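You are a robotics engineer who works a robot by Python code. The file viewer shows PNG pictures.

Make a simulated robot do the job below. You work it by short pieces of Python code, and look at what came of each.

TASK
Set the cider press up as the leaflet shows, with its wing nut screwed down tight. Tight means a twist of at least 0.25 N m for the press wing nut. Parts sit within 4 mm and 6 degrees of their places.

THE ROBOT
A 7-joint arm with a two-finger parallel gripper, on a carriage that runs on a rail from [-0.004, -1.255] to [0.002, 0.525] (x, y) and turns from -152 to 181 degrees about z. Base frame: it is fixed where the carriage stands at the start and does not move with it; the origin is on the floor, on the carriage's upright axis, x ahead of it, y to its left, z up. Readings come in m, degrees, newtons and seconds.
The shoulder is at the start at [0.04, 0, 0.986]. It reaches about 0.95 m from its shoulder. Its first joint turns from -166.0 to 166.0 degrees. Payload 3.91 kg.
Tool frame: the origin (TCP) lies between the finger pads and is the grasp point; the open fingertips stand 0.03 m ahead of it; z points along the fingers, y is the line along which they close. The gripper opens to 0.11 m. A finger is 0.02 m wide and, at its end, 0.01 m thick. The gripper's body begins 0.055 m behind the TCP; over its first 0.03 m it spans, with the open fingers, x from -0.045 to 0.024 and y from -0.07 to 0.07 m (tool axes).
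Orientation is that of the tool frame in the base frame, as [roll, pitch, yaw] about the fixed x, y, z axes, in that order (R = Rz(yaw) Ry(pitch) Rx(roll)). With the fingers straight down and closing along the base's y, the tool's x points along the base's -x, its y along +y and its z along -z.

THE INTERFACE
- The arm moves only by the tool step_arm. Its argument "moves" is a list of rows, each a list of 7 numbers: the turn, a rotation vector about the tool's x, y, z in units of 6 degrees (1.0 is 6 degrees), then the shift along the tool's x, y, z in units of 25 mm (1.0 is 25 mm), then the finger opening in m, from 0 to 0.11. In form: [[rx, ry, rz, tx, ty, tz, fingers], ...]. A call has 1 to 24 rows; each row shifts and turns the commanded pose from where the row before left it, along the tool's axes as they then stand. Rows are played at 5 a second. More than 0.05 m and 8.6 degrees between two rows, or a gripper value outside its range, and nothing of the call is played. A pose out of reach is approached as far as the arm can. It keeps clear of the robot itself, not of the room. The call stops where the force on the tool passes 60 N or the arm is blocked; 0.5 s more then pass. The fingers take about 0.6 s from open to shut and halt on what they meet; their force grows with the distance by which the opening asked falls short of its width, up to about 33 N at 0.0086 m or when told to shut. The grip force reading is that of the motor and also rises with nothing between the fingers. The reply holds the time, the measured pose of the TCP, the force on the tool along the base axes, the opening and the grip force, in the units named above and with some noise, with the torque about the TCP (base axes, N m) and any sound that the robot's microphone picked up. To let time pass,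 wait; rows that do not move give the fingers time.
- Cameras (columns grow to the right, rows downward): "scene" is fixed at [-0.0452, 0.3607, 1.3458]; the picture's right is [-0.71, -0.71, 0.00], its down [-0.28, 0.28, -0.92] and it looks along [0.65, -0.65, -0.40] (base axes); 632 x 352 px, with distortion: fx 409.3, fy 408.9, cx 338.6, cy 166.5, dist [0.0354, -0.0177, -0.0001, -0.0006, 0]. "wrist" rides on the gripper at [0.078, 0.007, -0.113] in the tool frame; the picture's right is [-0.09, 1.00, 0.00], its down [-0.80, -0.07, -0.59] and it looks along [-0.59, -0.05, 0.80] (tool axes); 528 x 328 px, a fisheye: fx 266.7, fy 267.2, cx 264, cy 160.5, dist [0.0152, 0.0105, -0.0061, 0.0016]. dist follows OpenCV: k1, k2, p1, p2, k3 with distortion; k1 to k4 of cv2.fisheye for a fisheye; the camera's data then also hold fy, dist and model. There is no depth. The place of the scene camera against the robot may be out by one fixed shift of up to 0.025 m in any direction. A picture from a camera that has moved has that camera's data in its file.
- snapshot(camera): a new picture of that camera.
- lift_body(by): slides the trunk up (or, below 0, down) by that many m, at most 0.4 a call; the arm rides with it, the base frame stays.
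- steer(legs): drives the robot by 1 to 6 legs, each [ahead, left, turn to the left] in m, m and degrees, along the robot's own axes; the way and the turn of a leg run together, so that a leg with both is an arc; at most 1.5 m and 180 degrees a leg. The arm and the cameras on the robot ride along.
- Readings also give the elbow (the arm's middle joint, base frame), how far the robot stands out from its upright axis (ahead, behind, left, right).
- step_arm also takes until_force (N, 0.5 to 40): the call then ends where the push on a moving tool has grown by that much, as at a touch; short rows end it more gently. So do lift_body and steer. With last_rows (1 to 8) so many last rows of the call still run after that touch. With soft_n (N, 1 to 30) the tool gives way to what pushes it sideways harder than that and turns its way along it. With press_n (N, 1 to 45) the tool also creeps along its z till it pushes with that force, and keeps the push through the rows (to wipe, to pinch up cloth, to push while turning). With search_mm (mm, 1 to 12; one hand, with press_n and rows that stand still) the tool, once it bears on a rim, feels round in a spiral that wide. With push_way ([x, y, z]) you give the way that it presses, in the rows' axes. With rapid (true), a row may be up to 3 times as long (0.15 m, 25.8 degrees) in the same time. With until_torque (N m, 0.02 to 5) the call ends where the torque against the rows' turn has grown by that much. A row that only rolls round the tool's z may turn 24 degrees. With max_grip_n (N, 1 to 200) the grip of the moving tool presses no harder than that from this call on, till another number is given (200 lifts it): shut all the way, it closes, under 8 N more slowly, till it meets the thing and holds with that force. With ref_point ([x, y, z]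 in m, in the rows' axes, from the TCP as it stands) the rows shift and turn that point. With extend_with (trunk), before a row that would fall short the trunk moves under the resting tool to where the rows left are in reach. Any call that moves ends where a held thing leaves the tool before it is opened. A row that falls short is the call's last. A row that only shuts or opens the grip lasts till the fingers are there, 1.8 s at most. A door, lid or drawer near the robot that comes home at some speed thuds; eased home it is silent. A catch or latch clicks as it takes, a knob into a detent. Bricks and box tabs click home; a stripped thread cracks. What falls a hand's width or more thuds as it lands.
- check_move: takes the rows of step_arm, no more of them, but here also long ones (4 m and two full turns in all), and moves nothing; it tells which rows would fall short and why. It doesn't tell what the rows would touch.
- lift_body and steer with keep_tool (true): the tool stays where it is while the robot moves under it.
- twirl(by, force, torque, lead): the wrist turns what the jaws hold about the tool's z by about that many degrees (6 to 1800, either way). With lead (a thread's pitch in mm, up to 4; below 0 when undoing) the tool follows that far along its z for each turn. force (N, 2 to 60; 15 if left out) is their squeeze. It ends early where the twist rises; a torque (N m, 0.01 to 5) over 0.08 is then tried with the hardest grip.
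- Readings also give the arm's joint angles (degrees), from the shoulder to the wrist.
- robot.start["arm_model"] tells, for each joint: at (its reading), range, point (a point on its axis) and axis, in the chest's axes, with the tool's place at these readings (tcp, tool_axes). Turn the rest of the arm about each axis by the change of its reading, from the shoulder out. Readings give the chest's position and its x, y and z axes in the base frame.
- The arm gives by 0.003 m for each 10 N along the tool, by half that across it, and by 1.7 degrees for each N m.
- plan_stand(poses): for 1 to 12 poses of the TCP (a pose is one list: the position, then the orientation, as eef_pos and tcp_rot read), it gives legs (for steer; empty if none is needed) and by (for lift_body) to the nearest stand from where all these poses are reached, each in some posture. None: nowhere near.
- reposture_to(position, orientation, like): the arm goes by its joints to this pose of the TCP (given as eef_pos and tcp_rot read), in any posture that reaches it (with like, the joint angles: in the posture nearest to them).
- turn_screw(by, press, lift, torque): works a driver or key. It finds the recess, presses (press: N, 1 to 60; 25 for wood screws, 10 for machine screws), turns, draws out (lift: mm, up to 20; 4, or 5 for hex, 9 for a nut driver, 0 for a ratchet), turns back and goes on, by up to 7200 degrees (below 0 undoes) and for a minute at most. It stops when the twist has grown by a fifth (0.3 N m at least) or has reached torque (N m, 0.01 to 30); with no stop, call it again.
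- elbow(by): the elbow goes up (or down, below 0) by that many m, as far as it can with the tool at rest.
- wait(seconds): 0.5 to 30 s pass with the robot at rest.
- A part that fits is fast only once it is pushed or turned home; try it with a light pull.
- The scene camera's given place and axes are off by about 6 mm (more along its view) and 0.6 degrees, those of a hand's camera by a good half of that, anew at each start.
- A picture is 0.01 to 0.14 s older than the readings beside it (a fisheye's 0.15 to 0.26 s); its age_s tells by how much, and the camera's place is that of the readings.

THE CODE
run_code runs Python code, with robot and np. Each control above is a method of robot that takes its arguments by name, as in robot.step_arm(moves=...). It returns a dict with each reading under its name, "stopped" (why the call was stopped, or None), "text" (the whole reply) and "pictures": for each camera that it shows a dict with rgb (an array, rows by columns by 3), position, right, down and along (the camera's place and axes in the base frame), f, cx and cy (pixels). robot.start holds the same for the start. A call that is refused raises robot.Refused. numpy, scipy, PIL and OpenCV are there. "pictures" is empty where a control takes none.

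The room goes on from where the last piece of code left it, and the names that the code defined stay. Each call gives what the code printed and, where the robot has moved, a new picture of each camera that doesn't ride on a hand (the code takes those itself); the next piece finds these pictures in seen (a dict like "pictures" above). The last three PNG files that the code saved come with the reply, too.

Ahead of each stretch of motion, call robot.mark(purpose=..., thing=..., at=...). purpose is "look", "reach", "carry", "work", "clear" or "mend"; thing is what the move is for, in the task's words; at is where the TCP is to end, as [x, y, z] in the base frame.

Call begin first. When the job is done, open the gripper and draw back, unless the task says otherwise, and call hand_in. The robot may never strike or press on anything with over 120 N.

Request:
begin()

```text
The code runs in /workdir/runs/start0.
time: 0.0
eef_pos: [0.317, -0.3833, 1.196]
tcp_rot: [-180.0, 0.0, -180.0]
contact_force: [0.1, -0.7, 0.2]
moment: [-0.02, 0.06, -0.02]
gripper_width: 0.1102
grasp_force: 0.1
joint angles: [47.2, 11.6, -8.6, 76.5, 1.7, 92.1, -55.6]
elbow: [0.1114, -0.0887, 1.3502]
trunk travel left (down, up): [-0.431, 0.159]
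robot x, y, heading: [-0.0015, -0.0022, 0.1]
stands out: [0.37, 0.209, 0.735, 1.466]
chest position: [-0.0002, 0.0005, 0.9866]
chest axes: [[1.0, 0.0, 0.0], [0.0, 1.0, 0.0], [0.0, 0.0, 1.0]]
at 0 s; pictures: scene
```

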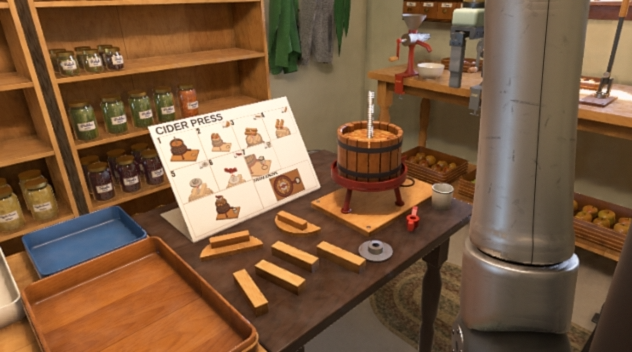

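```python
import cv2, json
from PIL import Image
print(robot.start.keys())
print(robot.start['arm_model'])
s=robot.snapshot(camera='scene'); w=robot.snapshot(camera='wrist')
print(s['text']); print(w['text'])
S=s['pictures']['scene']; W=w['pictures']['wrist']
print({k:v for k,v in S.items() if k!='rgb'}); print({k:v for k,v in W.items() if k!='rgb'})
def up(img,box=None,k=3,name='a.png'):
    if box: img=img[box[1]:box[3],box[0]:box[2]]
    Image.fromarray(cv2.resize(img,None,fx=k,fy=k,interpolation=cv2.INTER_CUBIC)).save(name)
up(S['rgb'],(140,85,330,250),6,'a.png')
up(S['rgb'],(180,80,480,330),4,'b.png')
up(W['rgb'],None,2,'c.png')
```

```text
dict_keys(['stopped', 'text', 'time', 'eef_pos', 'tcp_rot', 'contact_force', 'moment', 'gripper_width', 'grasp_force', 'joint angles', 'elbow', 'trunk travel left (down, up)', 'robot x, y, heading', 'stands out', 'chest position', 'chest axes', 'pictures', 'arm_model'])
{'at': [47.18, 11.58, -8.61, 76.46, 1.71, 92.08, -55.56], 'range': [[-164.0, 164.0], [-84.0, 118.0], [-147.0, 147.0], [2.0, 147.0], [-164.0, 164.0], [-115.0, 115.0], [-172.0, 172.0]], 'point': [[0.04, 0.0, -0.16], [0.04, 0.0, 0.0], [0.0555, -0.0168, 0.1117], [0.1126, -0.0866, 0.3648], [0.1778, -0.1798, 0.4067], [0.3162, -0.3815, 0.4156], [0.3162, -0.3815, 0.3456]], 'axis': [[0.0, 0.0, -1.0], [0.7335, 0.6797, 0.0], [0.1364, -0.1472, 0.9797], [0.8249, 0.5645, -0.03], [0.5653, -0.8241, 0.0364], [0.8247, 0.5656, -0.0002], [-0.0001, -0.0001, -1.0]], 'slides': [False, False, False, False, False, False, False], 'tcp': [0.3162, -0.3816, 0.2106], 'tool_axes': [[-1.0, -0.0001, 0.0001], [-0.0001, 1.0, -0.0001], [-0.0001, -0.0001, -1.0]]}
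taken
taken
{'position': array([-0.0452,  0.3607,  1.3458]), 'right': array([-0.7066, -0.7076,  0.    ]), 'down': array([-0.2833,  0.2829, -0.9163]), 'along': array([ 0.6484, -0.6475, -0.4004]), 'f': 409.3, 'cx': 338.6, 'cy': 166.5, 'fy': 408.9, 'dist': array([ 0.0354, -0.0177, -0.0001, -0.0006,  0.    ]), 'model': 'radial', 'age_s': 0.024}
{'position': array([ 0.2389, -0.3765,  1.3093]), 'right': array([ 8.770e-02,  9.961e-01, -2.000e-04]), 'down': array([ 0.8003, -0.0703,  0.5955]), 'along': array([ 0.5932, -0.0525, -0.8034]), 'f': 266.7, 'cx': 264.0, 'cy': 160.5, 'fy': 267.2, 'dist': array([ 0.0152,  0.0105, -0.0061,  0.0016]), 'model': 'fisheye', 'age_s': 0.183}
at 0 s; pictures: a.png, b.png, c.png
```

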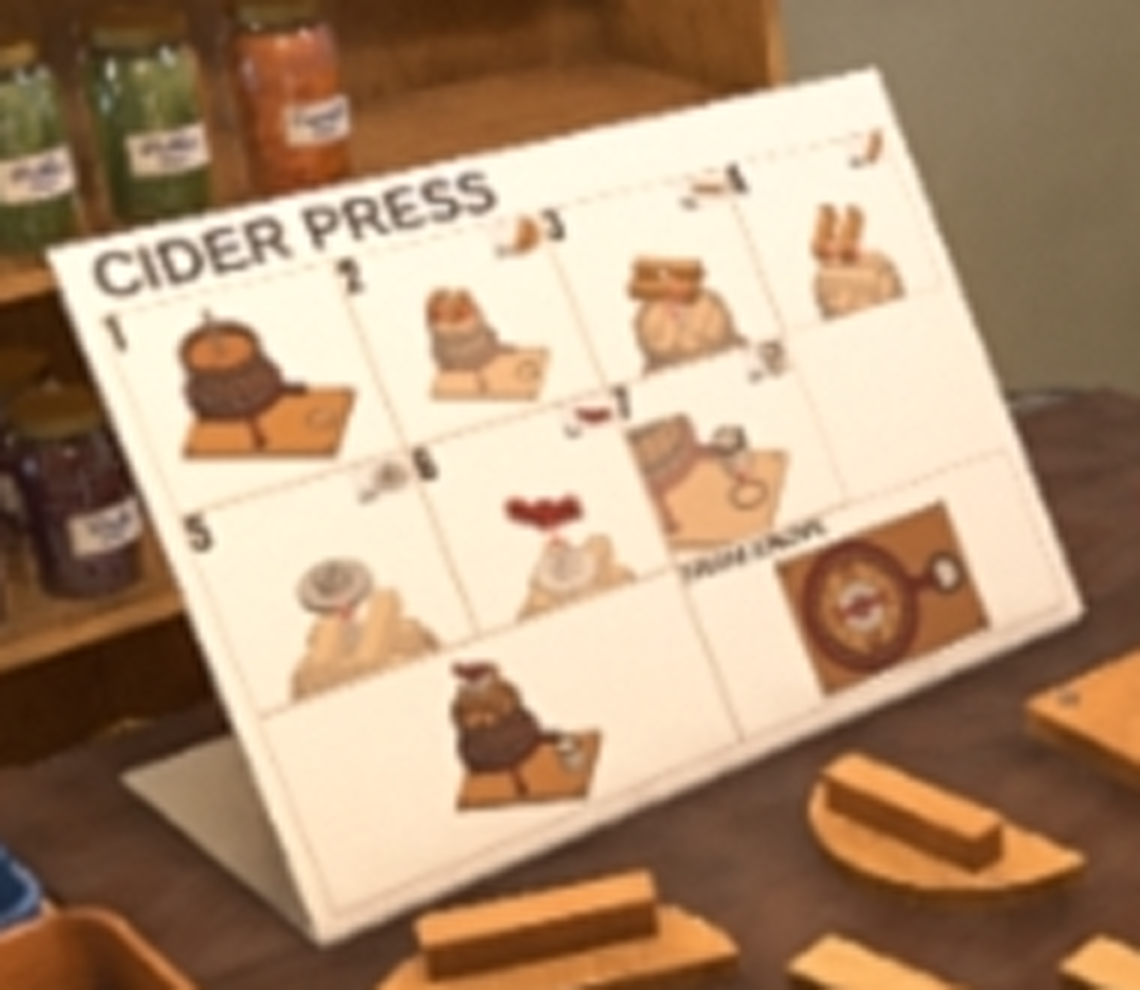

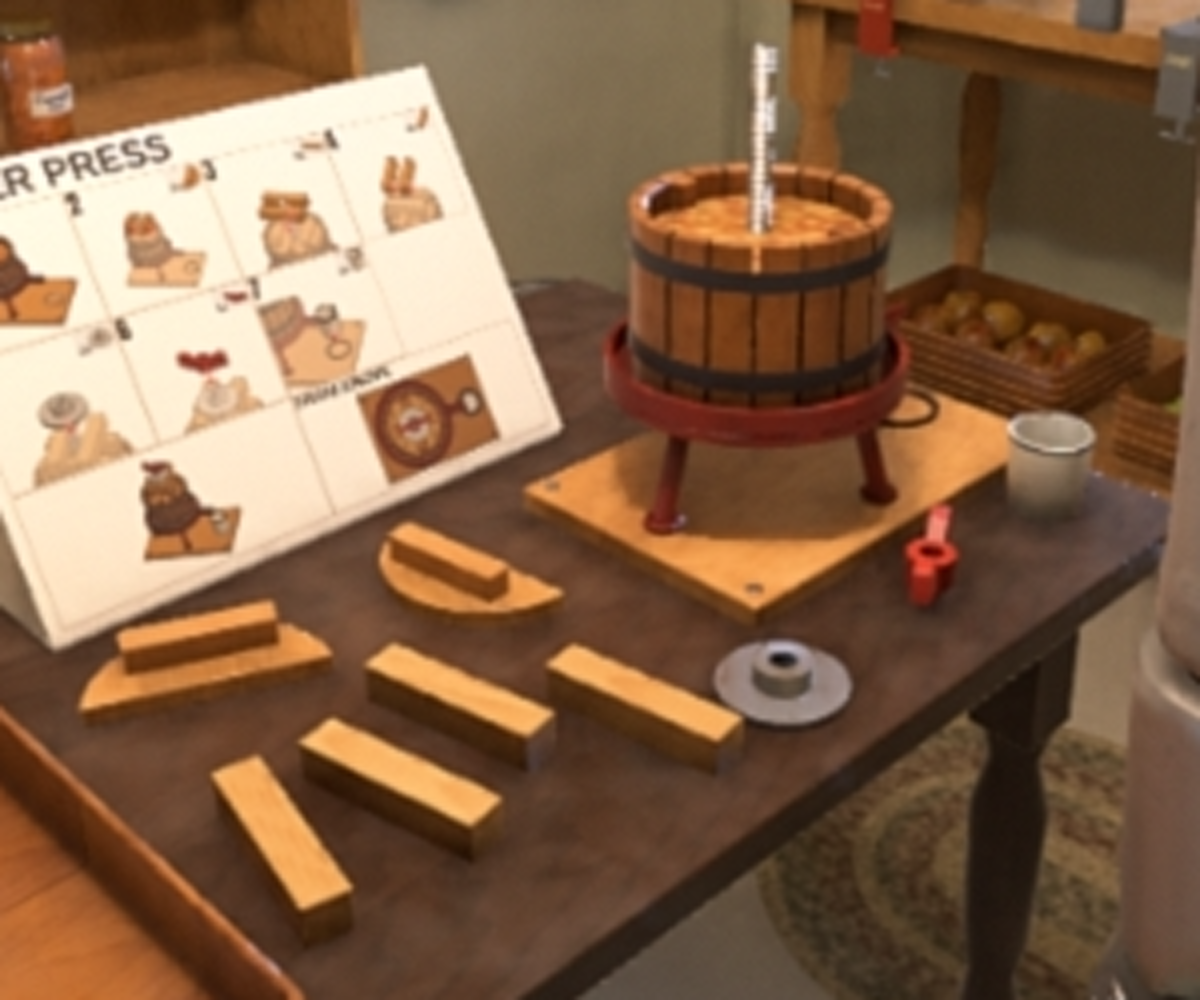

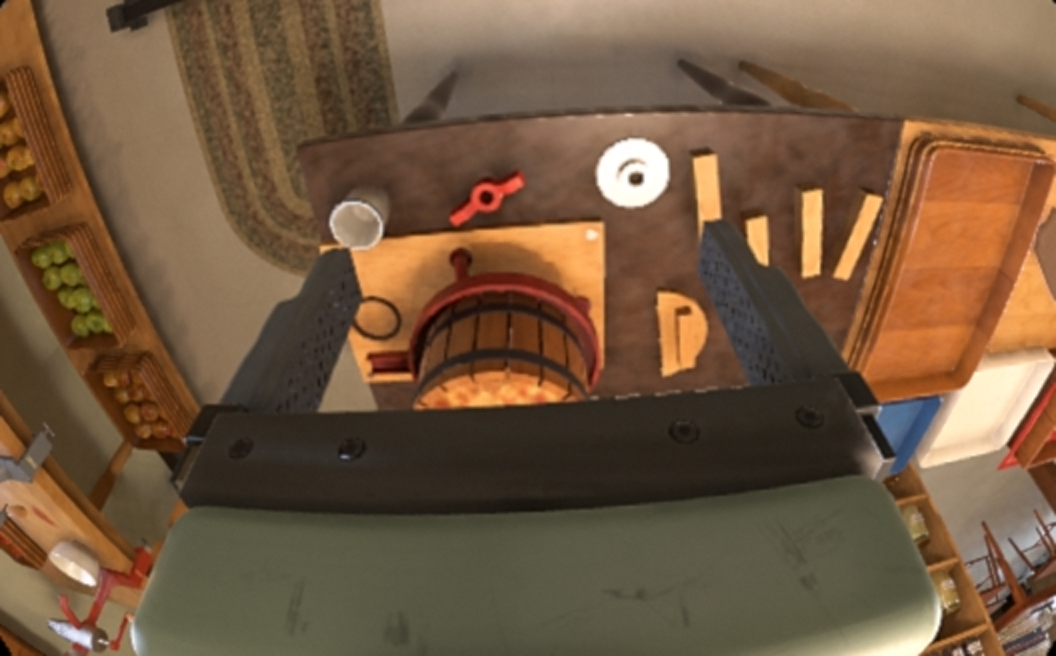

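```python
from scipy.spatial.transform import Rotation as Rot
from scipy.optimize import least_squares
np.set_printoptions(precision=4,suppress=True,linewidth=160)
def snap(cam,n=6):
    ps=[robot.snapshot(camera=cam)['pictures'][cam] for _ in range(n)]
    p=dict(ps[-1]); p['rgb']=np.clip(np.mean([q['rgb'].astype(float) for q in ps],0)+.5,0,255).astype(np.uint8)
    for k in ('position','right','down','along'): p[k]=np.mean([q[k] for q in ps],0)
    return p
def KK(c): return np.array([[c['f'],0,c['cx']],[0,c['fy'],c['cy']],[0,0,1.]])
def RR(c): return np.array([c['right'],c['down'],c['along']]).T
def ray(c,uv):
    uv=np.array(uv,float).reshape(-1,1,2)
    if c['model']=='fisheye': n=cv2.fisheye.undistortPoints(uv,KK(c),np.array(c['dist']))
    else: n=cv2.undistortPoints(uv,KK(c),np.array(c['dist']))
    n=n.reshape(-1,2); d=np.c_[n,np.ones(len(n))]@RR(c).T
    return d/np.linalg.norm(d,axis=1)[:,None]
def proj(c,P):
    P=(np.array(P,float).reshape(-1,3)-c['position'])@RR(c)
    if c['model']=='fisheye':
        r=np.hypot(P[:,0],P[:,1]); th=np.arctan2(r,P[:,2]); k=c['dist']
        td=th*(1+k[0]*th**2+k[1]*th**4+k[2]*th**6+k[3]*th**8); s=td/np.maximum(r,1e-9)
        return np.c_[c['f']*P[:,0]*s+c['cx'],c['fy']*P[:,1]*s+c['cy']]
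    return cv2.projectPoints(P.reshape(-1,1,3),np.zeros(3),np.zeros(3),KK(c),np.array(c['dist']))[0].reshape(-1,2)
def onz(c,uv,z):
    d=ray(c,uv); return c['position']+d*((z-c['position'][2])/d[:,2])[:,None]
def tri(*obs):
    A=np.zeros((3,3));b=np.zeros(3);L=[]
    for c,uv in obs:
        d=ray(c,uv)[0];M=np.eye(3)-np.outer(d,d);A+=M;b+=M@c['position'];L.append((M,c['position']))
    p=np.linalg.solve(A,b); return p,[round(float(np.linalg.norm(M@(p-o))),4) for M,o in L]
def zoom(c,box,k,name,step=10,pts=None,lines=None):
    img=c['rgb'] if isinstance(c,dict) else c
    x0,y0,x1,y1=box
    im=cv2.resize(img[y0:y1,x0:x1],None,fx=k,fy=k,interpolation=cv2.INTER_CUBIC).copy()
    T=lambda u,v:(int(round((u-x0+.5)*k-.5)),int(round((v-y0+.5)*k-.5)))
    if step:
        for u in range((x0//step+1)*step,x1,step):
            X=T(u,0)[0]; cv2.line(im,(X,0),(X,8),(0,255,255),1); cv2.putText(im,str(u),(X-12,20),0,.4,(0,255,255),1)
            for v in range((y0//step+1)*step,y1,step): cv2.circle(im,T(u,v),1,(0,255,255),-1)
        for v in range((y0//step+1)*step,y1,step):
            Y=T(0,v)[1]; cv2.line(im,(0,Y),(8,Y),(0,255,255),1); cv2.putText(im,str(v),(10,Y+4),0,.4,(0,255,255),1)
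    if pts is not None:
        for u,v in pts: cv2.circle(im,T(u,v),2,(0,255,0),-1)
    if lines is not None:
        for L in lines:
            cv2.polylines(im,[np.array([T(u,v) for u,v in proj(c,L)],np.int32)],False,(0,255,0),1,cv2.LINE_AA)
    Image.fromarray(im).save(name); return im
S0=snap('scene',16); W0=snap('wrist',12)
src=np.float32([[140+48/6-.5,85+248/6-.5],[140+876/6-.5,85+66/6-.5],[140+1086/6-.5,85+610/6-.5],[140+320/6-.5,85+944/6-.5]])
H=cv2.getPerspectiveTransform(src,np.float32([[0,0],[1400,0],[1400,1000],[0,1000]]))
Image.fromarray(cv2.warpPerspective(S0['rgb'],H,(1400,1000),flags=cv2.INTER_LANCZOS4)).save('a.png')
zoom(S0,(300,80,470,280),6,'b.png'); zoom(W0,(140,50,460,220),4,'c.png')
```

```text
at 0 s; pictures: a.png, b.png, c.png
```

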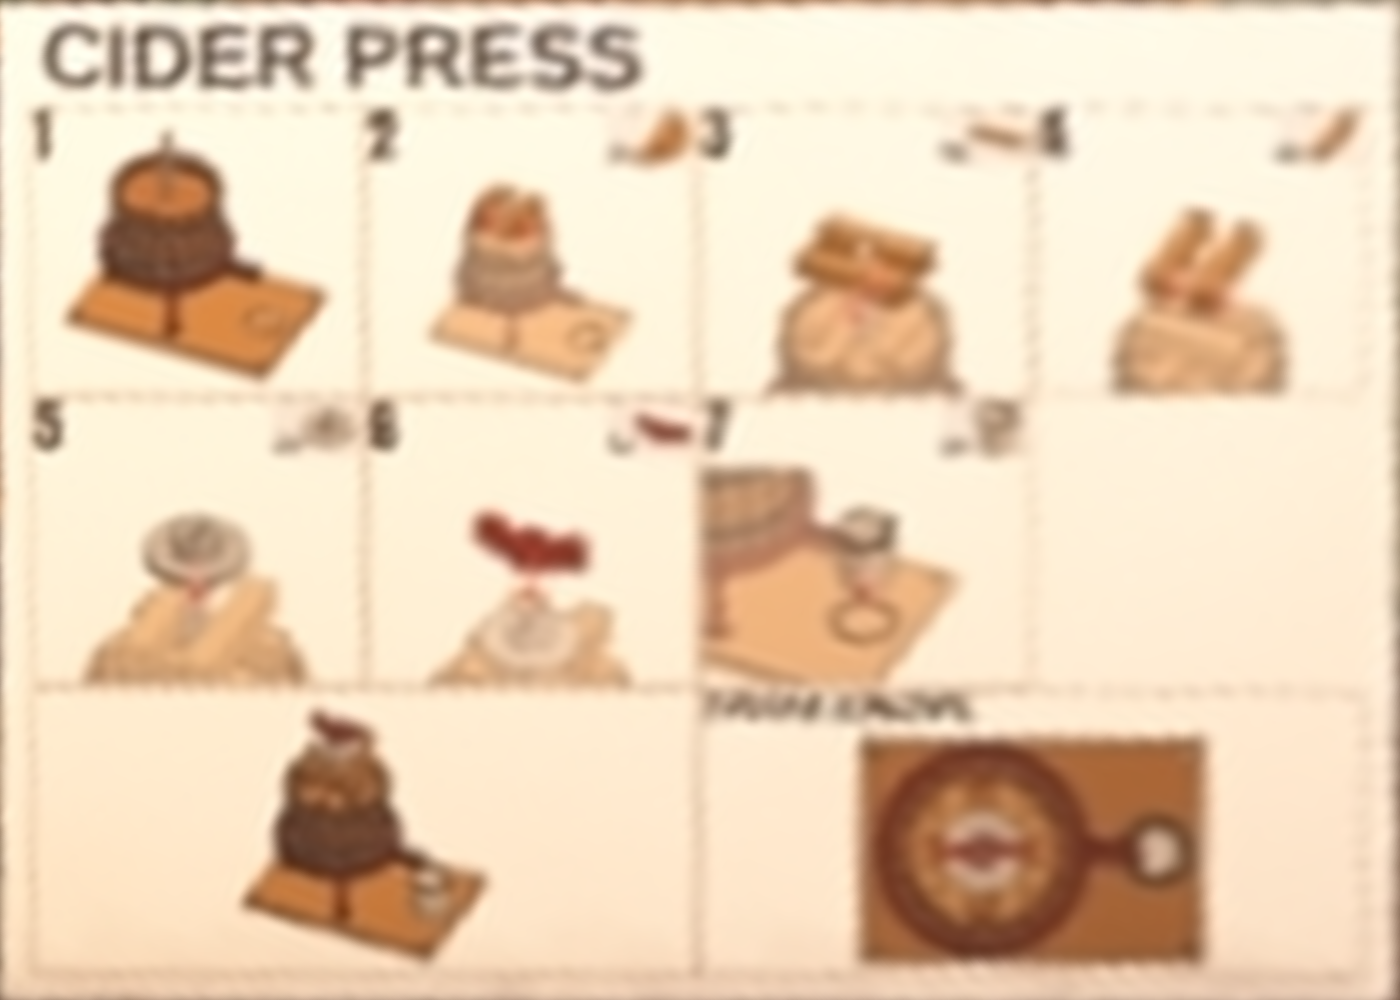

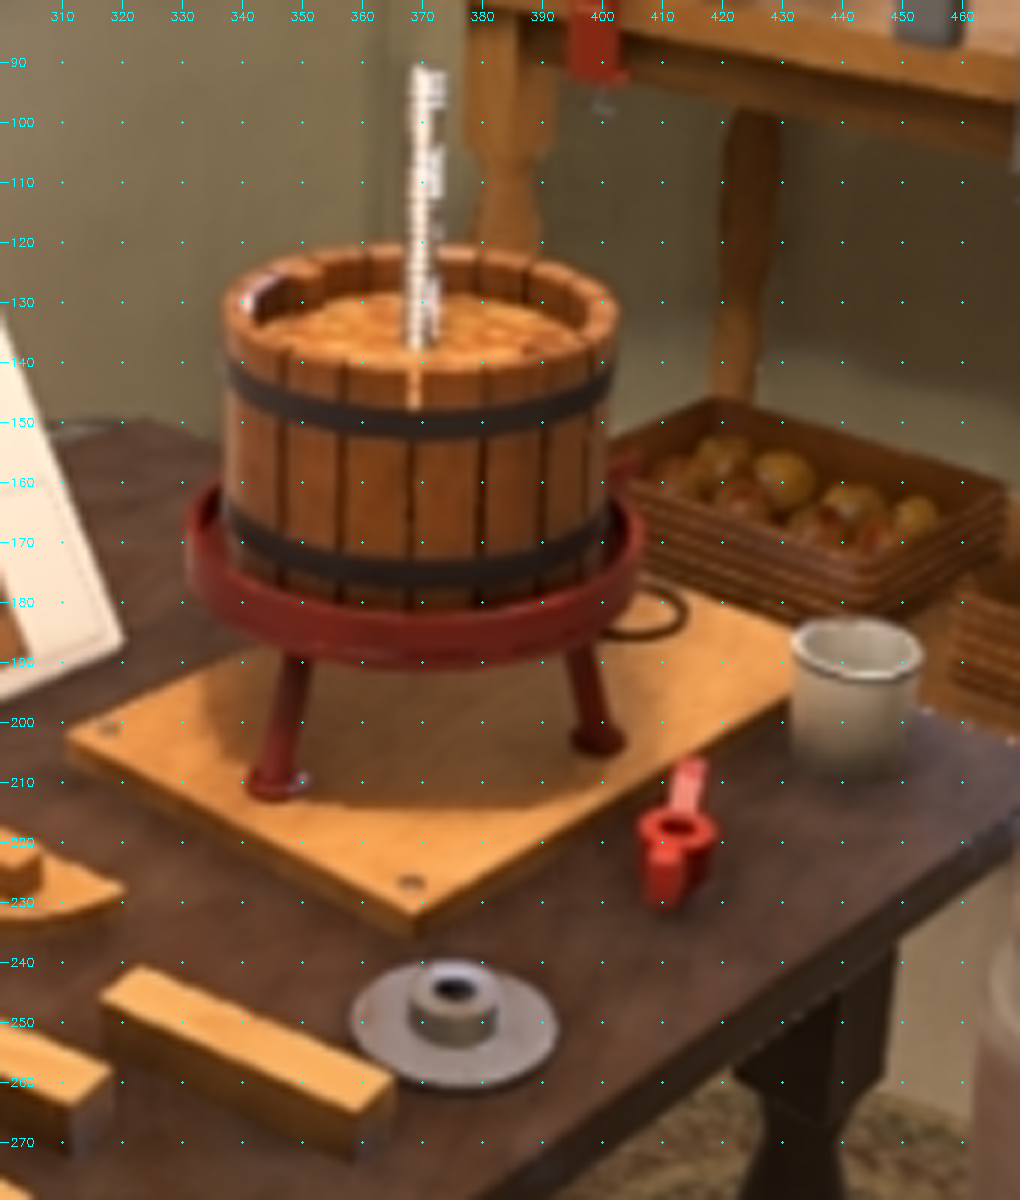

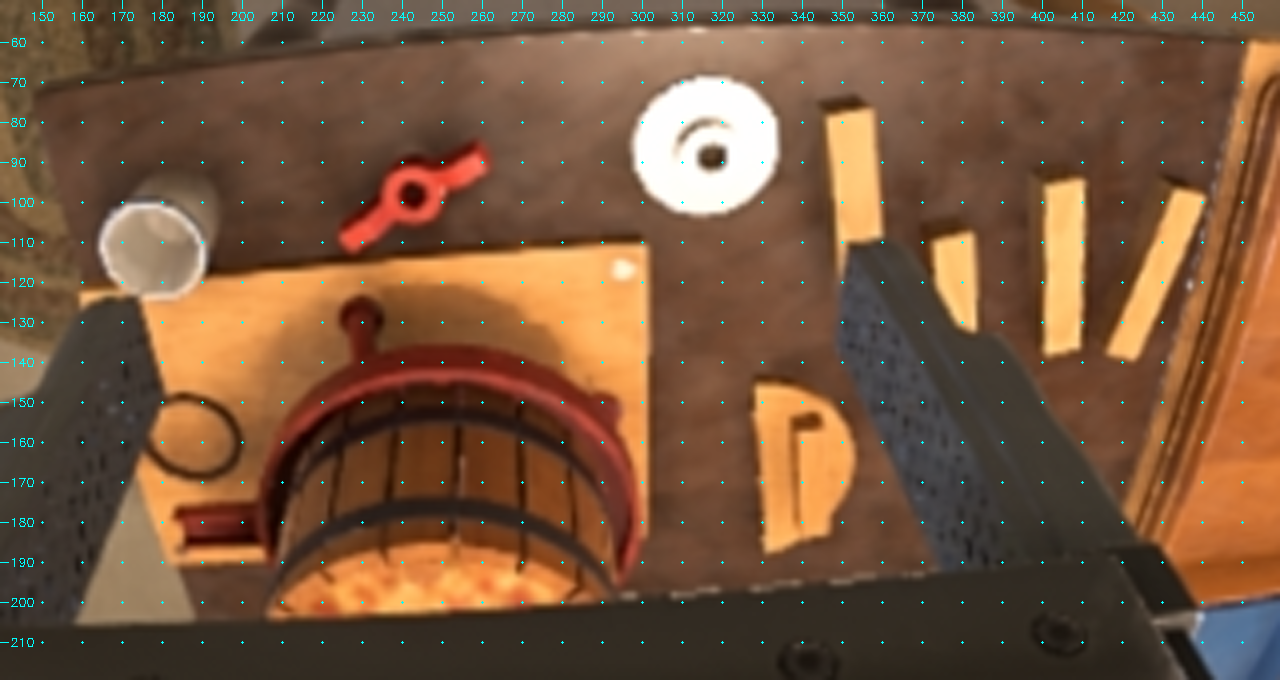

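```python
pairs={'washer hole':((375,244.5),(317.3,88.5)),'nut hole':((412.5,217.3),(242.5,98)),'board corner':((369,232),(301,110.7)),'screw':((368,226.5),(295,117)),
'cup rim':((442.3,187.8),(177.5,112)),'ring':((405,182),(187.5,158.5)),'blockA top c1':((359,264.7),(357.7,76.5)),'blockA top c2':((365,259.3),(346,78))}
for k,(a,b) in pairs.items(): print(k,tri((S0,a),(W0,b)))
zoom(S0,(190,200,400,325),6,'a.png')
def ortho(c,z,x0,x1,y0,y1,res=0.0005,name=None,grid=0.02):
    # picture: right=+y, down=+x
    xs=np.arange(x0,x1,res); ys=np.arange(y0,y1,res)
    X,Y=np.meshgrid(xs,ys,indexing='ij')
    uv=proj(c,np.c_[X.ravel(),Y.ravel(),np.full(X.size,z)]).astype(np.float32).reshape(len(xs),len(ys),2)
    im=cv2.remap(c['rgb'],uv[...,0],uv[...,1],cv2.INTER_CUBIC).copy()
    if grid:
        for gx in np.arange(np.ceil(x0/grid)*grid,x1,grid):
            r=int(round((gx-x0)/res)); cv2.putText(im,'%d'%round(gx*1000),(0,r+4),0,.4,(0,255,255),1)
            for gy in np.arange(np.ceil(y0/grid)*grid,y1,grid): cv2.circle(im,(int(round((gy-y0)/res)),r),1,(0,255,255),-1)
        for gy in np.arange(np.ceil(y0/grid)*grid,y1,grid): cv2.putText(im,'%d'%round(gy*1000),(int(round((gy-y0)/res))-16,10),0,.35,(0,255,255),1)
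    if name: Image.fromarray(im).save(name)
    return im
```

```text
washer hole (array([ 0.4597, -0.2781,  0.7852]), [0.0111, 0.0111])
nut hole (array([ 0.4668, -0.4377,  0.7903]), [0.0109, 0.0109])
board corner (array([ 0.5114, -0.3142,  0.7802]), [0.0099, 0.0099])
screw (array([ 0.5258, -0.3279,  0.783 ]), [0.0109, 0.0109])
cup rim (array([ 0.4646, -0.5704,  0.8313]), [0.011, 0.011])
ring (array([ 0.6118, -0.5979,  0.7884]), [0.0097, 0.0097])
blockA top c1 (array([ 0.433 , -0.1914,  0.7884]), [0.0099, 0.0099])
blockA top c2 (array([ 0.4371, -0.2166,  0.787 ]), [0.0106, 0.0106])
at 0 s; pictures: a.png
```

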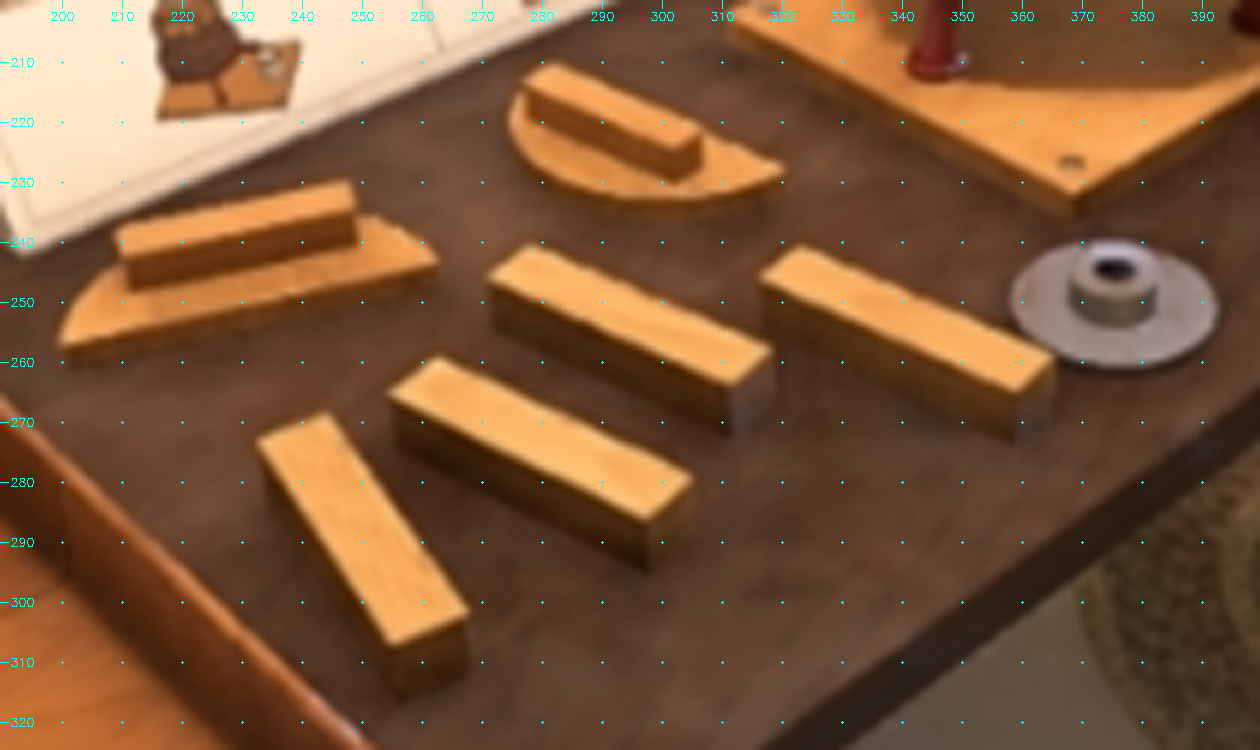

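```python
pairs.update({'B c1':((311.7,263.7),(383,107.3)),'B c2':((318.3,257.8),(372,109.7)),'C c1':((297.7,285.7),(410.7,94)),'C c2':((305.3,279.3),(400.2,94.7)),'C c3':((254.2,265.2),(409.7,136.8)),'C c4':((262.5,259),(400.2,138.2)),
'D c1':((255,307.2),(440.5,98.3)),'D c2':((267.8,302),(432.5,96)),'D c3':((232.3,273),(423,139.5)),'D c4':((244,268.4),(416,138)),'H1 tip':((320.5,227.7),(328,145))})
def sh(c,d): c=dict(c); c['position']=c['position']+d; return c
def res(x):
    c=sh(S0,x); r=[]
    for k,(a,b) in pairs.items():
        p,_=tri((c,a),(W0,b)); r+=list((proj(c,p)[0]-a)/.4)+list((proj(W0,p)[0]-b)/.4)
    return np.r_[r,x/.015]
o=least_squares(res,np.zeros(3)); print(o.x,np.sqrt(np.mean(o.fun**2)))
Sc=sh(S0,o.x)
for k,(a,b) in pairs.items(): print(k,tri((Sc,a),(W0,b)))
zt=0.76
print('leaflet bottom',onz(Sc,src[2:],zt))
for wd,ht in [(0.42,0.297),(0.4,0.28)]:
    ok,rv,tv=cv2.solvePnP(np.float32([[0,0,0],[wd,0,0],[wd,ht,0],[0,ht,0]]),src,KK(Sc),np.array(Sc['dist']))
    P=(np.array([[0,0,0],[wd,0,0],[wd,ht,0],[0,ht,0]])@cv2.Rodrigues(rv)[0].T+tv.ravel())@RR(Sc).T+Sc['position']; print(P,proj(Sc,P)-src)
```

```text
[-0.0172 -0.0067 -0.011 ] 0.5125744704929899
washer hole (array([ 0.4516, -0.2813,  0.7784]), [0.0005, 0.0005])
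nut hole (array([ 0.4598, -0.442 ,  0.7818]), [0.0004, 0.0004])
board corner (array([ 0.5032, -0.3175,  0.7739]), [0.0008, 0.0008])
screw (array([ 0.5176, -0.3313,  0.7769]), [0.0002, 0.0002])
cup rim (array([ 0.4589, -0.5774,  0.8207]), [0.0007, 0.0007])
ring (array([ 0.6044, -0.6023,  0.7814]), [0.001, 0.001])
blockA top c1 (array([ 0.4247, -0.1943,  0.7821]), [0.0007, 0.0007])
blockA top c2 (array([ 0.4288, -0.2195,  0.7805]), [0.0, 0.0])
B c1 (array([ 0.501 , -0.125 ,  0.7808]), [0.0004, 0.0004])
B c2 (array([ 0.5078, -0.1512,  0.7789]), [0.0001, 0.0001])
C c1 (array([ 0.4676, -0.0573,  0.7809]), [0.0009, 0.0009])
C c2 (array([ 0.4721, -0.0829,  0.7784]), [0.0007, 0.0007])
C c3 (array([ 0.5869, -0.0342,  0.7798]), [0.0005, 0.0005])
C c4 (array([ 0.5918, -0.0604,  0.7788]), [0.0008, 0.0008])
D c1 (array([0.4809, 0.036 , 0.7769]), [0.0002, 0.0002])
D c2 (array([0.4755, 0.0103, 0.7763]), [0.0, 0.0])
D c3 (array([0.5998, 0.012 , 0.7773]), [0.0001, 0.0001])
D c4 (array([ 0.5929, -0.0128,  0.7791]), [0.0002, 0.0002])
H1 tip (array([ 0.6063, -0.2499,  0.7689]), [0.0016, 0.0016])
leaflet bottom [[ 0.799  -0.4254  0.76  ]
 [ 0.7941  0.0049  0.76  ]]
[[ 0.9214  0.014   1.0312]
 [ 0.9272 -0.4059  1.0311]
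 [ 0.7808 -0.4079  0.7727]
 [ 0.775   0.012   0.7728]] [[-0.3298  0.0228]
 [ 0.3483  0.1803]
 [-0.2249 -0.0546]
 [ 0.2591 -0.0955]]
[[ 0.8638  0.034   1.0491]
 [ 0.8744 -0.3658  1.0467]
 [ 0.7369 -0.368   0.8028]
 [ 0.7264  0.0319  0.8052]] [[-0.3964 -0.038 ]
 [ 0.4792  0.3708]
 [-0.301  -0.27  ]
 [ 0.2845 -0.0161]]
at 0 s; pictures: none, as the robot has not moved
```

```python
from scipy.spatial.transform import Slerp
R0=Rot.from_euler('xyz',[180,0,180],degrees=True)
def ori(yaw=0,pitch=0,roll=0):
    # yaw about base z from the standard down pose; pitch>0 leans the fingertips away from the camera side
    return Rot.from_euler('z',yaw,degrees=True)*Rot.from_euler('y',-pitch,degrees=True)*Rot.from_euler('x',roll,degrees=True)*R0
ST={'r':robot.start,'g':0.11}
def cur(): r=ST['r']; return np.array(r['eef_pos'],float),Rot.from_euler('xyz',r['tcp_rot'],degrees=True)
def brief(r):
    print('t',r['time'],'pos',r['eef_pos'],'rot',r['tcp_rot'],'F',r['contact_force'],'M',r['moment'],'w',r['gripper_width'],'gf',r['grasp_force'],'q',r['joint angles'],'stop',r['stopped'])
def plan(wps,v=0.04,w=7.5,blend=1.5,start=None,g0=None):
    p0,r0=start or cur(); g0=ST['g'] if g0 is None else g0
    P=[p0];Rs=[r0];G=[g0];T=[0]
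    for wp in wps:
        p=np.array(wp[0],float); r=wp[1] if len(wp)>1 and wp[1] is not None else Rs[-1]; g=wp[2] if len(wp)>2 and wp[2] is not None else G[-1]
        vv=wp[3] if len(wp)>3 else v
        T.append(T[-1]+max(np.linalg.norm(p-P[-1])/vv,np.degrees((Rs[-1].inv()*r).magnitude())/w,1e-3)); P.append(p);Rs.append(r);G.append(g)
    T=np.array(T);P=np.array(P); sl=Slerp(T,Rot.concatenate(Rs))
    tot=T[-1]+blend; n=max(1,int(np.ceil(tot-1e-6))); rows=[];pp,rp=p0,r0; pts=[]
    for i in range(1,n+1):
        ts=np.clip(tot*i/n-np.linspace(0,blend,15),0,T[-1])
        p=np.array([np.interp(ts,T,P[:,k]).mean() for k in range(3)]); r=sl(ts).mean(); g=float(np.clip(np.interp(ts,T,G).mean(),0,0.11))
        rows.append(list(np.degrees((rp.inv()*r).as_rotvec())/6)+list(rp.inv().apply(p-pp)/0.025)+[g]); pp,rp=p,r; pts.append(p)
    return [[float(x) for x in r] for r in rows],np.array(pts)
def play(rows,quiet=False,**kw):
    for i in range(0,len(rows),24):
        r=robot.step_arm(moves=rows[i:i+24],**kw); ST['r']=r; ST['g']=rows[min(i+23,len(rows)-1)][6]
        if r['stopped']: break
    if not quiet: brief(r)
    if 'sound' in r['text'] or 'heard' in r['text']: print(r['text'])
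    return r
def go(wps,v=0.04,w=7.5,blend=1.5,**kw):
    return play(plan(wps,v,w,blend)[0],**kw)
def pose(p,r): return list(map(float,p))+list(map(float,r.as_euler('xyz',degrees=True)))
# spindle estimate
for z in (0.96,0.97,0.98): print('rim centre',onz(Sc,(370,131),z))
d=ray(Sc,(371.3,91))[0]; print('top',Sc['position']+d*(0.61-Sc['position'][0])/d[0])
print('H1',onz(Sc,[(276.7,213.8),(282,210.2),(306.7,220.8),(302,224.6)],0.78)); print('H2',onz(Sc,[(208.5,237.8),(210.5,242),(249,233.5),(247,229.8)],0.78))
poses=[pose((0.61,-0.44,1.15),ori()),pose((0.69,-0.04,0.79),ori(90)),pose((0.54,0.01,0.79),ori()),pose((0.6,-0.6,0.82),ori()),pose((0.78,-0.2,0.98),ori(0,37))]
print(robot.plan_stand(poses=poses)['text'])
```

```text
rim centre [[ 0.6605 -0.4945  0.96  ]]
rim centre [[ 0.6412 -0.4718  0.97  ]]
rim centre [[ 0.6219 -0.4492  0.98  ]]
top [ 0.61   -0.4351  1.0933]
H1 [[ 0.7294 -0.2027  0.78  ]
 [ 0.7347 -0.2246  0.78  ]
 [ 0.6454 -0.2358  0.78  ]
 [ 0.6398 -0.2152  0.78  ]]
H2 [[ 0.7536 -0.0175  0.78  ]
 [ 0.734  -0.0119  0.78  ]
 [ 0.7005 -0.0967  0.78  ]
 [ 0.7182 -0.1026  0.78  ]]
legs: [[-0.0006, -0.2278, 0.0]]
by: 0.1
at 0 s; pictures: scene
```

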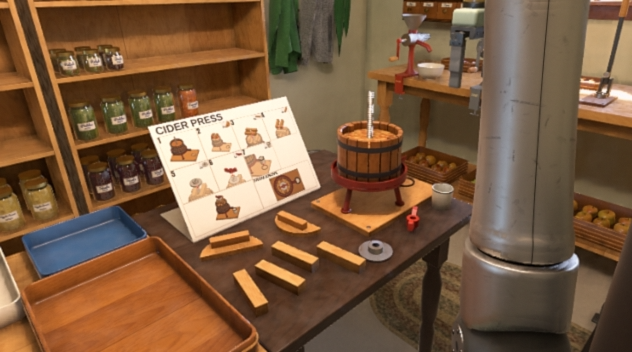

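```python
poses=[pose((0.61,-0.44,1.16),ori()),pose((0.73,-0.057,0.785),ori(70)),pose((0.69,-0.22,0.785),ori(8)),pose((0.54,0.01,0.785),ori()),pose((0.61,-0.6,0.82),ori()),pose((0.78,-0.2,0.98),ori(0,37))]
print(robot.plan_stand(poses=poses)['text'])
```

```text
legs: None
by: None
at 0 s; pictures: scene
```

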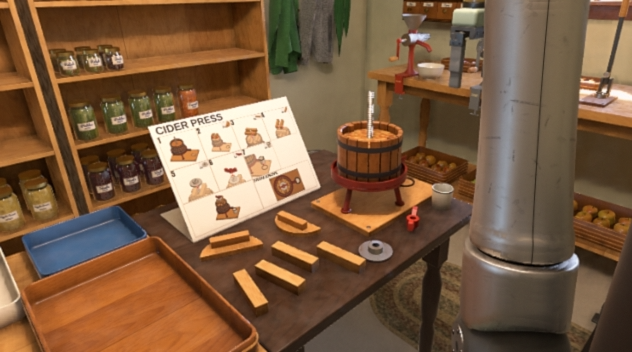

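```python
for i,p in enumerate(poses): print(i,robot.plan_stand(poses=[p])['text'].replace('\n',' '))
for z in (1.10,1.13,1.16):
  for x in (0.70,0.715,0.73):
    print(z,x,robot.plan_stand(poses=[pose((0.61,-0.44,z),ori()),pose((x,-0.057,0.8),ori(70))])['text'].replace('\n',' '))
def longrow(p,r,start=None):
    p0,r0=start or cur(); return [float(x) for x in list(np.degrees((r0.inv()*r).as_rotvec())/6)+list(r0.inv().apply(np.array(p)-p0)/0.025)+[0.11]]
for x in (0.72,0.74,0.76,0.78,0.8): print(x,robot.check_move(moves=[longrow((x,0,0.8),ori())])['text'])
```

```text
0 legs: [[-0.0011, -0.3778, 0.0]] by: 0.1
1 legs: [] by: 0.0
2 legs: [[-0.0004, -0.15, 0.0]] by: 0.0
3 legs: [] by: 0.0
4 legs: [[-0.0013, -0.45, 0.0]] by: 0.0
5 legs: [[-0.0004, -0.15, 0.0]] by: 0.1
1.1 0.7 legs: [[-0.0006, -0.2278, 0.0]] by: 0.1
1.1 0.715 legs: [[-0.0006, -0.2278, 0.0]] by: 0.1
1.1 0.73 legs: [[-0.0004, -0.1528, 0.0]] by: 0.1
1.13 0.7 legs: [[-0.0004, -0.1528, 0.0]] by: 0.1
1.13 0.715 legs: [[-0.0004, -0.1528, 0.0]] by: 0.1
1.13 0.73 legs: [[-0.0004, -0.1528, 0.0]] by: 0.1
1.16 0.7 legs: [[-0.0004, -0.1528, 0.0]] by: 0.1
1.16 0.715 legs: [[-0.0004, -0.1528, 0.0]] by: 0.1
1.16 0.73 legs: [[-0.0004, -0.1528, 0.0]] by: 0.1
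0.72 every row is in reach
0.74 every row is in reach
0.76 every row is in reach
0.78 every row is in reach
0.8 would fall short: row 1 (row 1: the arm is stretched; short by 0.026 m and 0.0 degrees; no clear posture reaches the last pose from here; it does with the tool turned by [21.0, -21.0, 0.0] degrees about the base axes; with extend_with the robot looks for a place from which the rows are in reach)
at 0 s; pictures: scene
```

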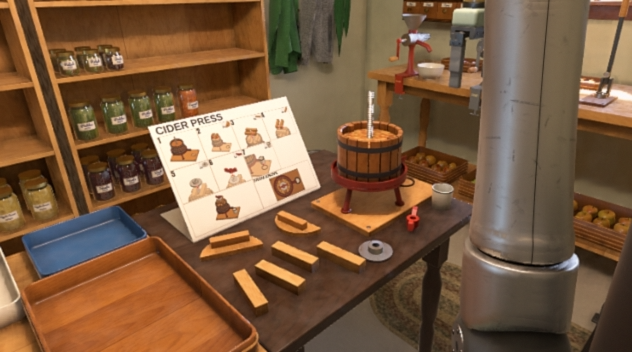

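```python
robot.mark(purpose='reach',thing='cider press parts',at=[0.317,-0.383,1.196])
r=robot.steer(legs=[[0,-0.21,0]],keep_tool=True); ST['r']=r; print(r['text'])
r=robot.lift_body(by=0.09,keep_tool=True); ST['r']=r; print(r['text'])
W0b=snap('wrist',8)
robot.mark(purpose='reach',thing='first half board of the press',at=[0.55,-0.25,1.17])
go([((0.55,-0.25,1.17),ori(0,8))])
W1=snap('wrist',8); zoom(W1,(0,0,528,328),2,'a.png',step=0); zoom(W1,(80,0,440,210),4,'b.png')
```

```text
time: 4.8
eef_pos: [0.3144, -0.3784, 1.1955]
tcp_rot: [180.0, 0.0, 179.7]
contact_force: [-0.9, 0.4, -0.6]
moment: [-0.02, -0.02, -0.01]
gripper_width: 0.1102
grasp_force: 0.1
joint angles: [34.4, -10.9, 2.1, 101.3, 0.4, 89.6, -32.3]
elbow: [0.0128, -0.1851, 1.3658]
trunk travel left (down, up): [-0.431, 0.159]
robot x, y, heading: [-0.0007, -0.2056, -0.4]
stands out: [0.37, 0.209, 0.941, 1.26]
chest position: [-0.0007, -0.2061, 0.9854]
chest axes: [[1.0, -0.0046, 0.0], [0.0046, 1.0, -0.0002], [0.0, 0.0002, 1.0]]
time: 6.6
eef_pos: [0.316, -0.3789, 1.196]
tcp_rot: [180.0, 0.0, 179.7]
contact_force: [-0.4, 0.1, -0.2]
moment: [0.0, 0.0, -0.01]
gripper_width: 0.1102
grasp_force: 0.1
joint angles: [34.2, -10.5, 2.0, 115.3, 0.4, 75.2, -32.3]
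elbow: [0.0156, -0.1871, 1.4582]
trunk travel left (down, up): [-0.521, 0.069]
robot x, y, heading: [-0.0007, -0.2056, -0.4]
stands out: [0.37, 0.209, 0.941, 1.26]
chest position: [-0.0007, -0.2063, 1.076]
chest axes: [[1.0, -0.0046, 0.0], [0.0046, 1.0, 0.0], [0.0, 0.0, 1.0]]
t 8.8 pos [0.5496, -0.2493, 1.1709] rot [-179.9, 8.1, 179.9] F [-0.6, -0.5, 0.3] M [-0.02, 0.0, -0.03] w 0.1102 gf 0.1 q [17.4, 14.1, 15.4, 92.2, -3.7, 66.2, -1.7] stop None
at 9 s; pictures: scene, a.png, b.png
```

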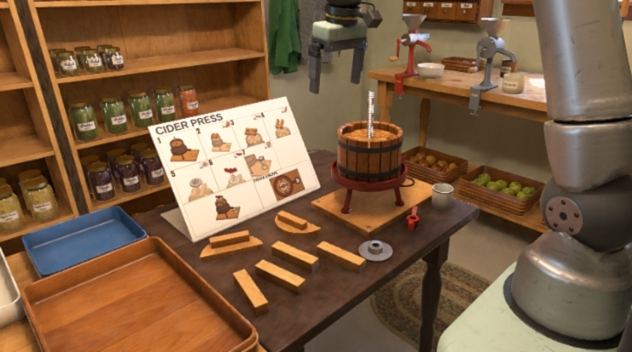

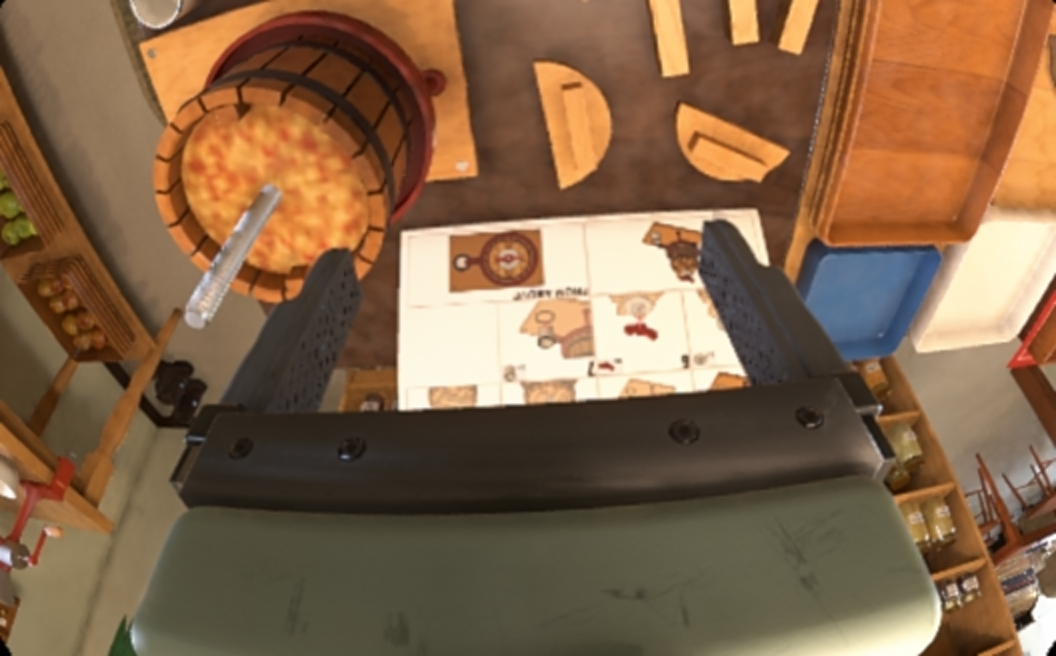

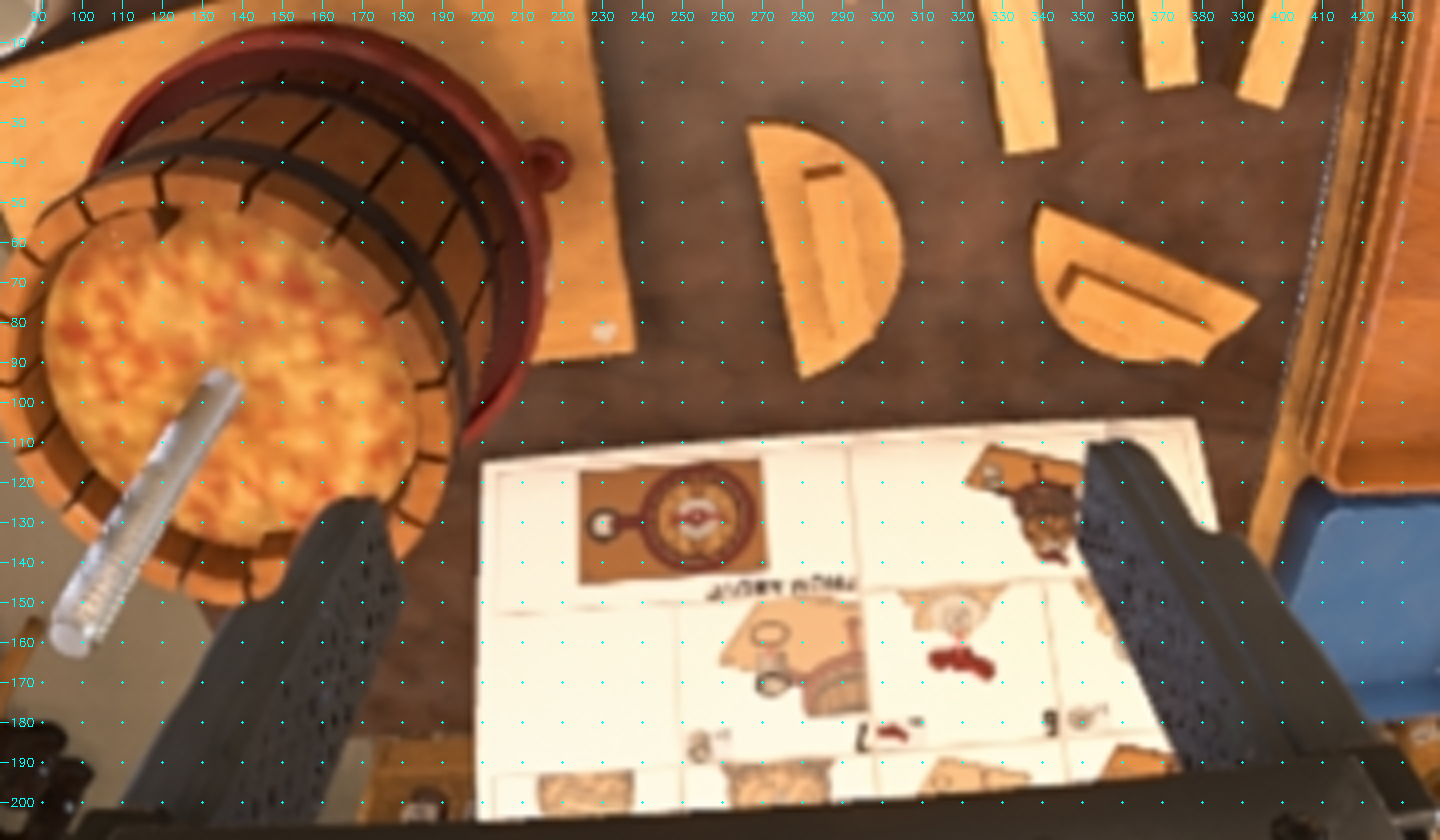

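```python
CAM={'S':S0,'W0':W0,'W1':W1}
OBS={k:{'S':a,'W0':b} for k,(a,b) in pairs.items()}
def add(k,**kw): OBS.setdefault(k,{}).update(kw)
add('H1 tip',W1=(266.2,30.7)); add('C c3',W1=(378.7,20)); add('C c4',W1=(366,22)); add('D c3',W1=(399.5,26.7)); add('D c4',W1=(388.3,23.5))
add('B c3',S=(270.8,246),W1=(344,35.7)); add('B c4',S=(278,240.3),W1=(330.7,38))
add('board c2',S=(310.3,202.2),W1=(238.5,87)); add('screw2',S=(317.7,201),W1=(230.3,82))
add('H2 tip1',S=(263,242.7),W1=(339.5,50.7)); add('H2 tip2',S=(199.3,257.3),W1=(394.5,75.5))
add('leaf br',S=(320.3,186.2),W1=(199.7,115.2)); add('leaf bl',S=(193,241.7),W1=(378.3,103.8))
add('sp top',S=(371.3,91.3),W1=(97.7,159.5)); add('sp base',S=(370.2,137),W1=(135.2,95.5))
def corr(name,x,c=None):
    c=dict(CAM[name] if c is None else c); R=RR(c)
    if c['model']!='fisheye': dp=x[0:3]; R=R@Rot.from_rotvec(x[3:6]).as_matrix()
    else: dp=R@x[6:9]; R=R@Rot.from_rotvec(x[9:12]).as_matrix()
    c['position']=c['position']+dp; c['right'],c['down'],c['along']=R.T; return c
X=np.zeros(12); X[:3]=o.x
SIG=np.r_[[.015]*3,[.008]*3,[.003]*3,[.005]*3]
def BA(verbose=True,extra=None):
    global X,PT
    keys=[k for k in OBS if len(OBS[k])>1]
    P0=np.array([tri(*[(corr(n,X),uv) for n,uv in OBS[k].items()])[0] for k in keys])
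    idx={n:[i for i,k in enumerate(keys) if n in OBS[k]] for n in CAM}; idx={n:v for n,v in idx.items() if v}
    uvs={n:np.array([OBS[keys[i]][n] for i in idx[n]]) for n in idx}
    def f(z):
        P=z[12:].reshape(-1,3)
        r=[((proj(corr(n,z[:12]),P[idx[n]])-uvs[n])/.35).ravel() for n in idx]+[z[:12]/SIG]
        if extra: r.append(extra(z[:12],dict(zip(keys,P))))
        return np.concatenate(r)
    s=least_squares(f,np.r_[X,P0.ravel()],loss='soft_l1',x_scale=1e-3)
    X=s.x[:12]; PT=dict(zip(keys,s.x[12:].reshape(-1,3)))
    C=np.linalg.inv(s.jac.T@s.jac); sd=np.sqrt(np.diag(C))
    print('X',X,'\nsd',sd[:12],'rms',np.sqrt(np.mean(s.fun**2)))
    if verbose:
        for i,k in enumerate(keys): print(k,PT[k],'sd',(sd[12+3*i:15+3*i]*1000).round(1),{n:round(float(np.linalg.norm(proj(corr(n,X),PT[k])[0]-uv)),1) for n,uv in OBS[k].items()})
BA()
C=lambda n:corr(n,X)
wd,ht=0.42,0.297
LP=np.array([[0,0,0],[wd,0,0],[wd,ht,0],[0,ht,0]])
Sc=C('S');ok,rv,tv=cv2.solvePnP(np.float32(LP),src,KK(Sc),np.array(Sc['dist']))
P=(LP@cv2.Rodrigues(rv)[0].T+tv.ravel())@RR(Sc).T; sc=np.linalg.norm(PT['leaf bl']-Sc['position'])/np.linalg.norm(P[3]); print(sc,P*sc+Sc['position'])
```

```text
X [-0.0171  0.0045 -0.0051 -0.0041  0.0009 -0.0062 -0.0001  0.0002  0.0002 -0.003   0.0059 -0.0029] 
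sd [0.0042 0.0066 0.0073 0.0069 0.0042 0.0057 0.003  0.003  0.003  0.0053 0.0044 0.0038] rms 0.5034234152467072
washer hole [ 0.4549 -0.2778  0.7747] sd [4.2 4.2 5.4] {'S': 0.2, 'W0': 0.2}
nut hole [ 0.4633 -0.4398  0.7788] sd [4.4 4.4 6.3] {'S': 0.1, 'W0': 0.1}
board corner [ 0.5071 -0.314   0.7701] sd [4.4 4.2 5.6] {'S': 0.4, 'W0': 0.4}
screw [ 0.5217 -0.3279  0.7731] sd [4.3 4.2 5.6] {'S': 0.0, 'W0': 0.0}
cup rim [ 0.4624 -0.5758  0.8189] sd [4.9 5.2 7.5] {'S': 0.2, 'W0': 0.1}
ring [ 0.61   -0.6002  0.7782] sd [6.7 5.9 8.3] {'S': 0.7, 'W0': 0.5}
blockA top c1 [ 0.4275 -0.1899  0.7782] sd [4.1 4.2 5.1] {'S': 0.2, 'W0': 0.2}
blockA top c2 [ 0.4317 -0.2155  0.7767] sd [4.1 4.2 5.2] {'S': 0.1, 'W0': 0.1}
B c1 [ 0.5044 -0.1193  0.7767] sd [4.1 4.2 5. ] {'S': 0.1, 'W0': 0.2}
B c2 [ 0.5113 -0.1458  0.7748] sd [4.1 4.2 5.1] {'S': 0.1, 'W0': 0.1}
C c1 [ 0.4703 -0.0509  0.7768] sd [4.1 4.2 5. ] {'S': 0.3, 'W0': 0.3}
C c2 [ 0.4753 -0.0769  0.7743] sd [4.2 4.2 5.1] {'S': 0.3, 'W0': 0.5}
C c3 [ 0.5905 -0.027   0.7755] sd [4.  4.1 5.1] {'S': 0.2, 'W0': 0.4, 'W1': 0.1}
C c4 [ 0.5959 -0.0532  0.7748] sd [4.  4.1 5.1] {'S': 0.2, 'W0': 0.3, 'W1': 0.1}
D c1 [0.4834 0.0436 0.7729] sd [4.1 4.3 5.1] {'S': 0.0, 'W0': 0.0}
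D c2 [0.4781 0.0175 0.7723] sd [4.1 4.3 5.1] {'S': 0.1, 'W0': 0.1}
D c3 [0.6024 0.0204 0.774 ] sd [4.  4.1 5.1] {'S': 0.1, 'W0': 0.4, 'W1': 0.2}
D c4 [ 0.5967 -0.0053  0.7749] sd [4.  4.1 5.1] {'S': 0.1, 'W0': 0.1, 'W1': 0.1}
H1 tip [ 0.6122 -0.2452  0.7644] sd [4.  4.1 5.4] {'S': 0.3, 'W0': 0.8, 'W1': 0.1}
B c3 [ 0.6247 -0.0962  0.7752] sd [4.  4.  5.2] {'S': 0.3, 'W1': 0.2}
B c4 [ 0.6297 -0.1223  0.7759] sd [4.  4.  5.3] {'S': 0.2, 'W1': 0.1}
board c2 [ 0.7302 -0.3133  0.7677] sd [4.5 4.4 6.3] {'S': 0.0, 'W1': 0.0}
screw2 [ 0.7141 -0.328   0.7722] sd [4.5 4.5 6.3] {'S': 0.2, 'W1': 0.1}
H2 tip1 [ 0.6614 -0.1     0.7642] sd [4.  4.1 5.3] {'S': 0.1, 'W1': 0.1}
H2 tip2 [0.721  0.036  0.7607] sd [4.1 4.1 5.4] {'S': 0.0, 'W1': 0.0}
leaf br [ 0.7999 -0.4168  0.7581] sd [5.6 5.3 7.4] {'S': 0.2, 'W1': 0.1}
leaf bl [0.8018 0.012  0.7534] sd [4.3 4.1 5.7] {'S': 0.2, 'W1': 0.2}
sp top [ 0.6153 -0.4295  1.0927] sd [6.1 7.4 6.9] {'S': 0.1, 'W1': 0.0}
sp base [ 0.6135 -0.4301  0.9687] sd [4.3 5.2 6.6] {'S': 0.2, 'W1': 0.1}
1.0356133434872854 [[ 0.9548  0.0143  1.0194]
 [ 0.9615 -0.4206  1.02  ]
 [ 0.808  -0.4233  0.7535]
 [ 0.8013  0.0116  0.7529]]
at 9 s; pictures: none, as the robot has not moved
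```

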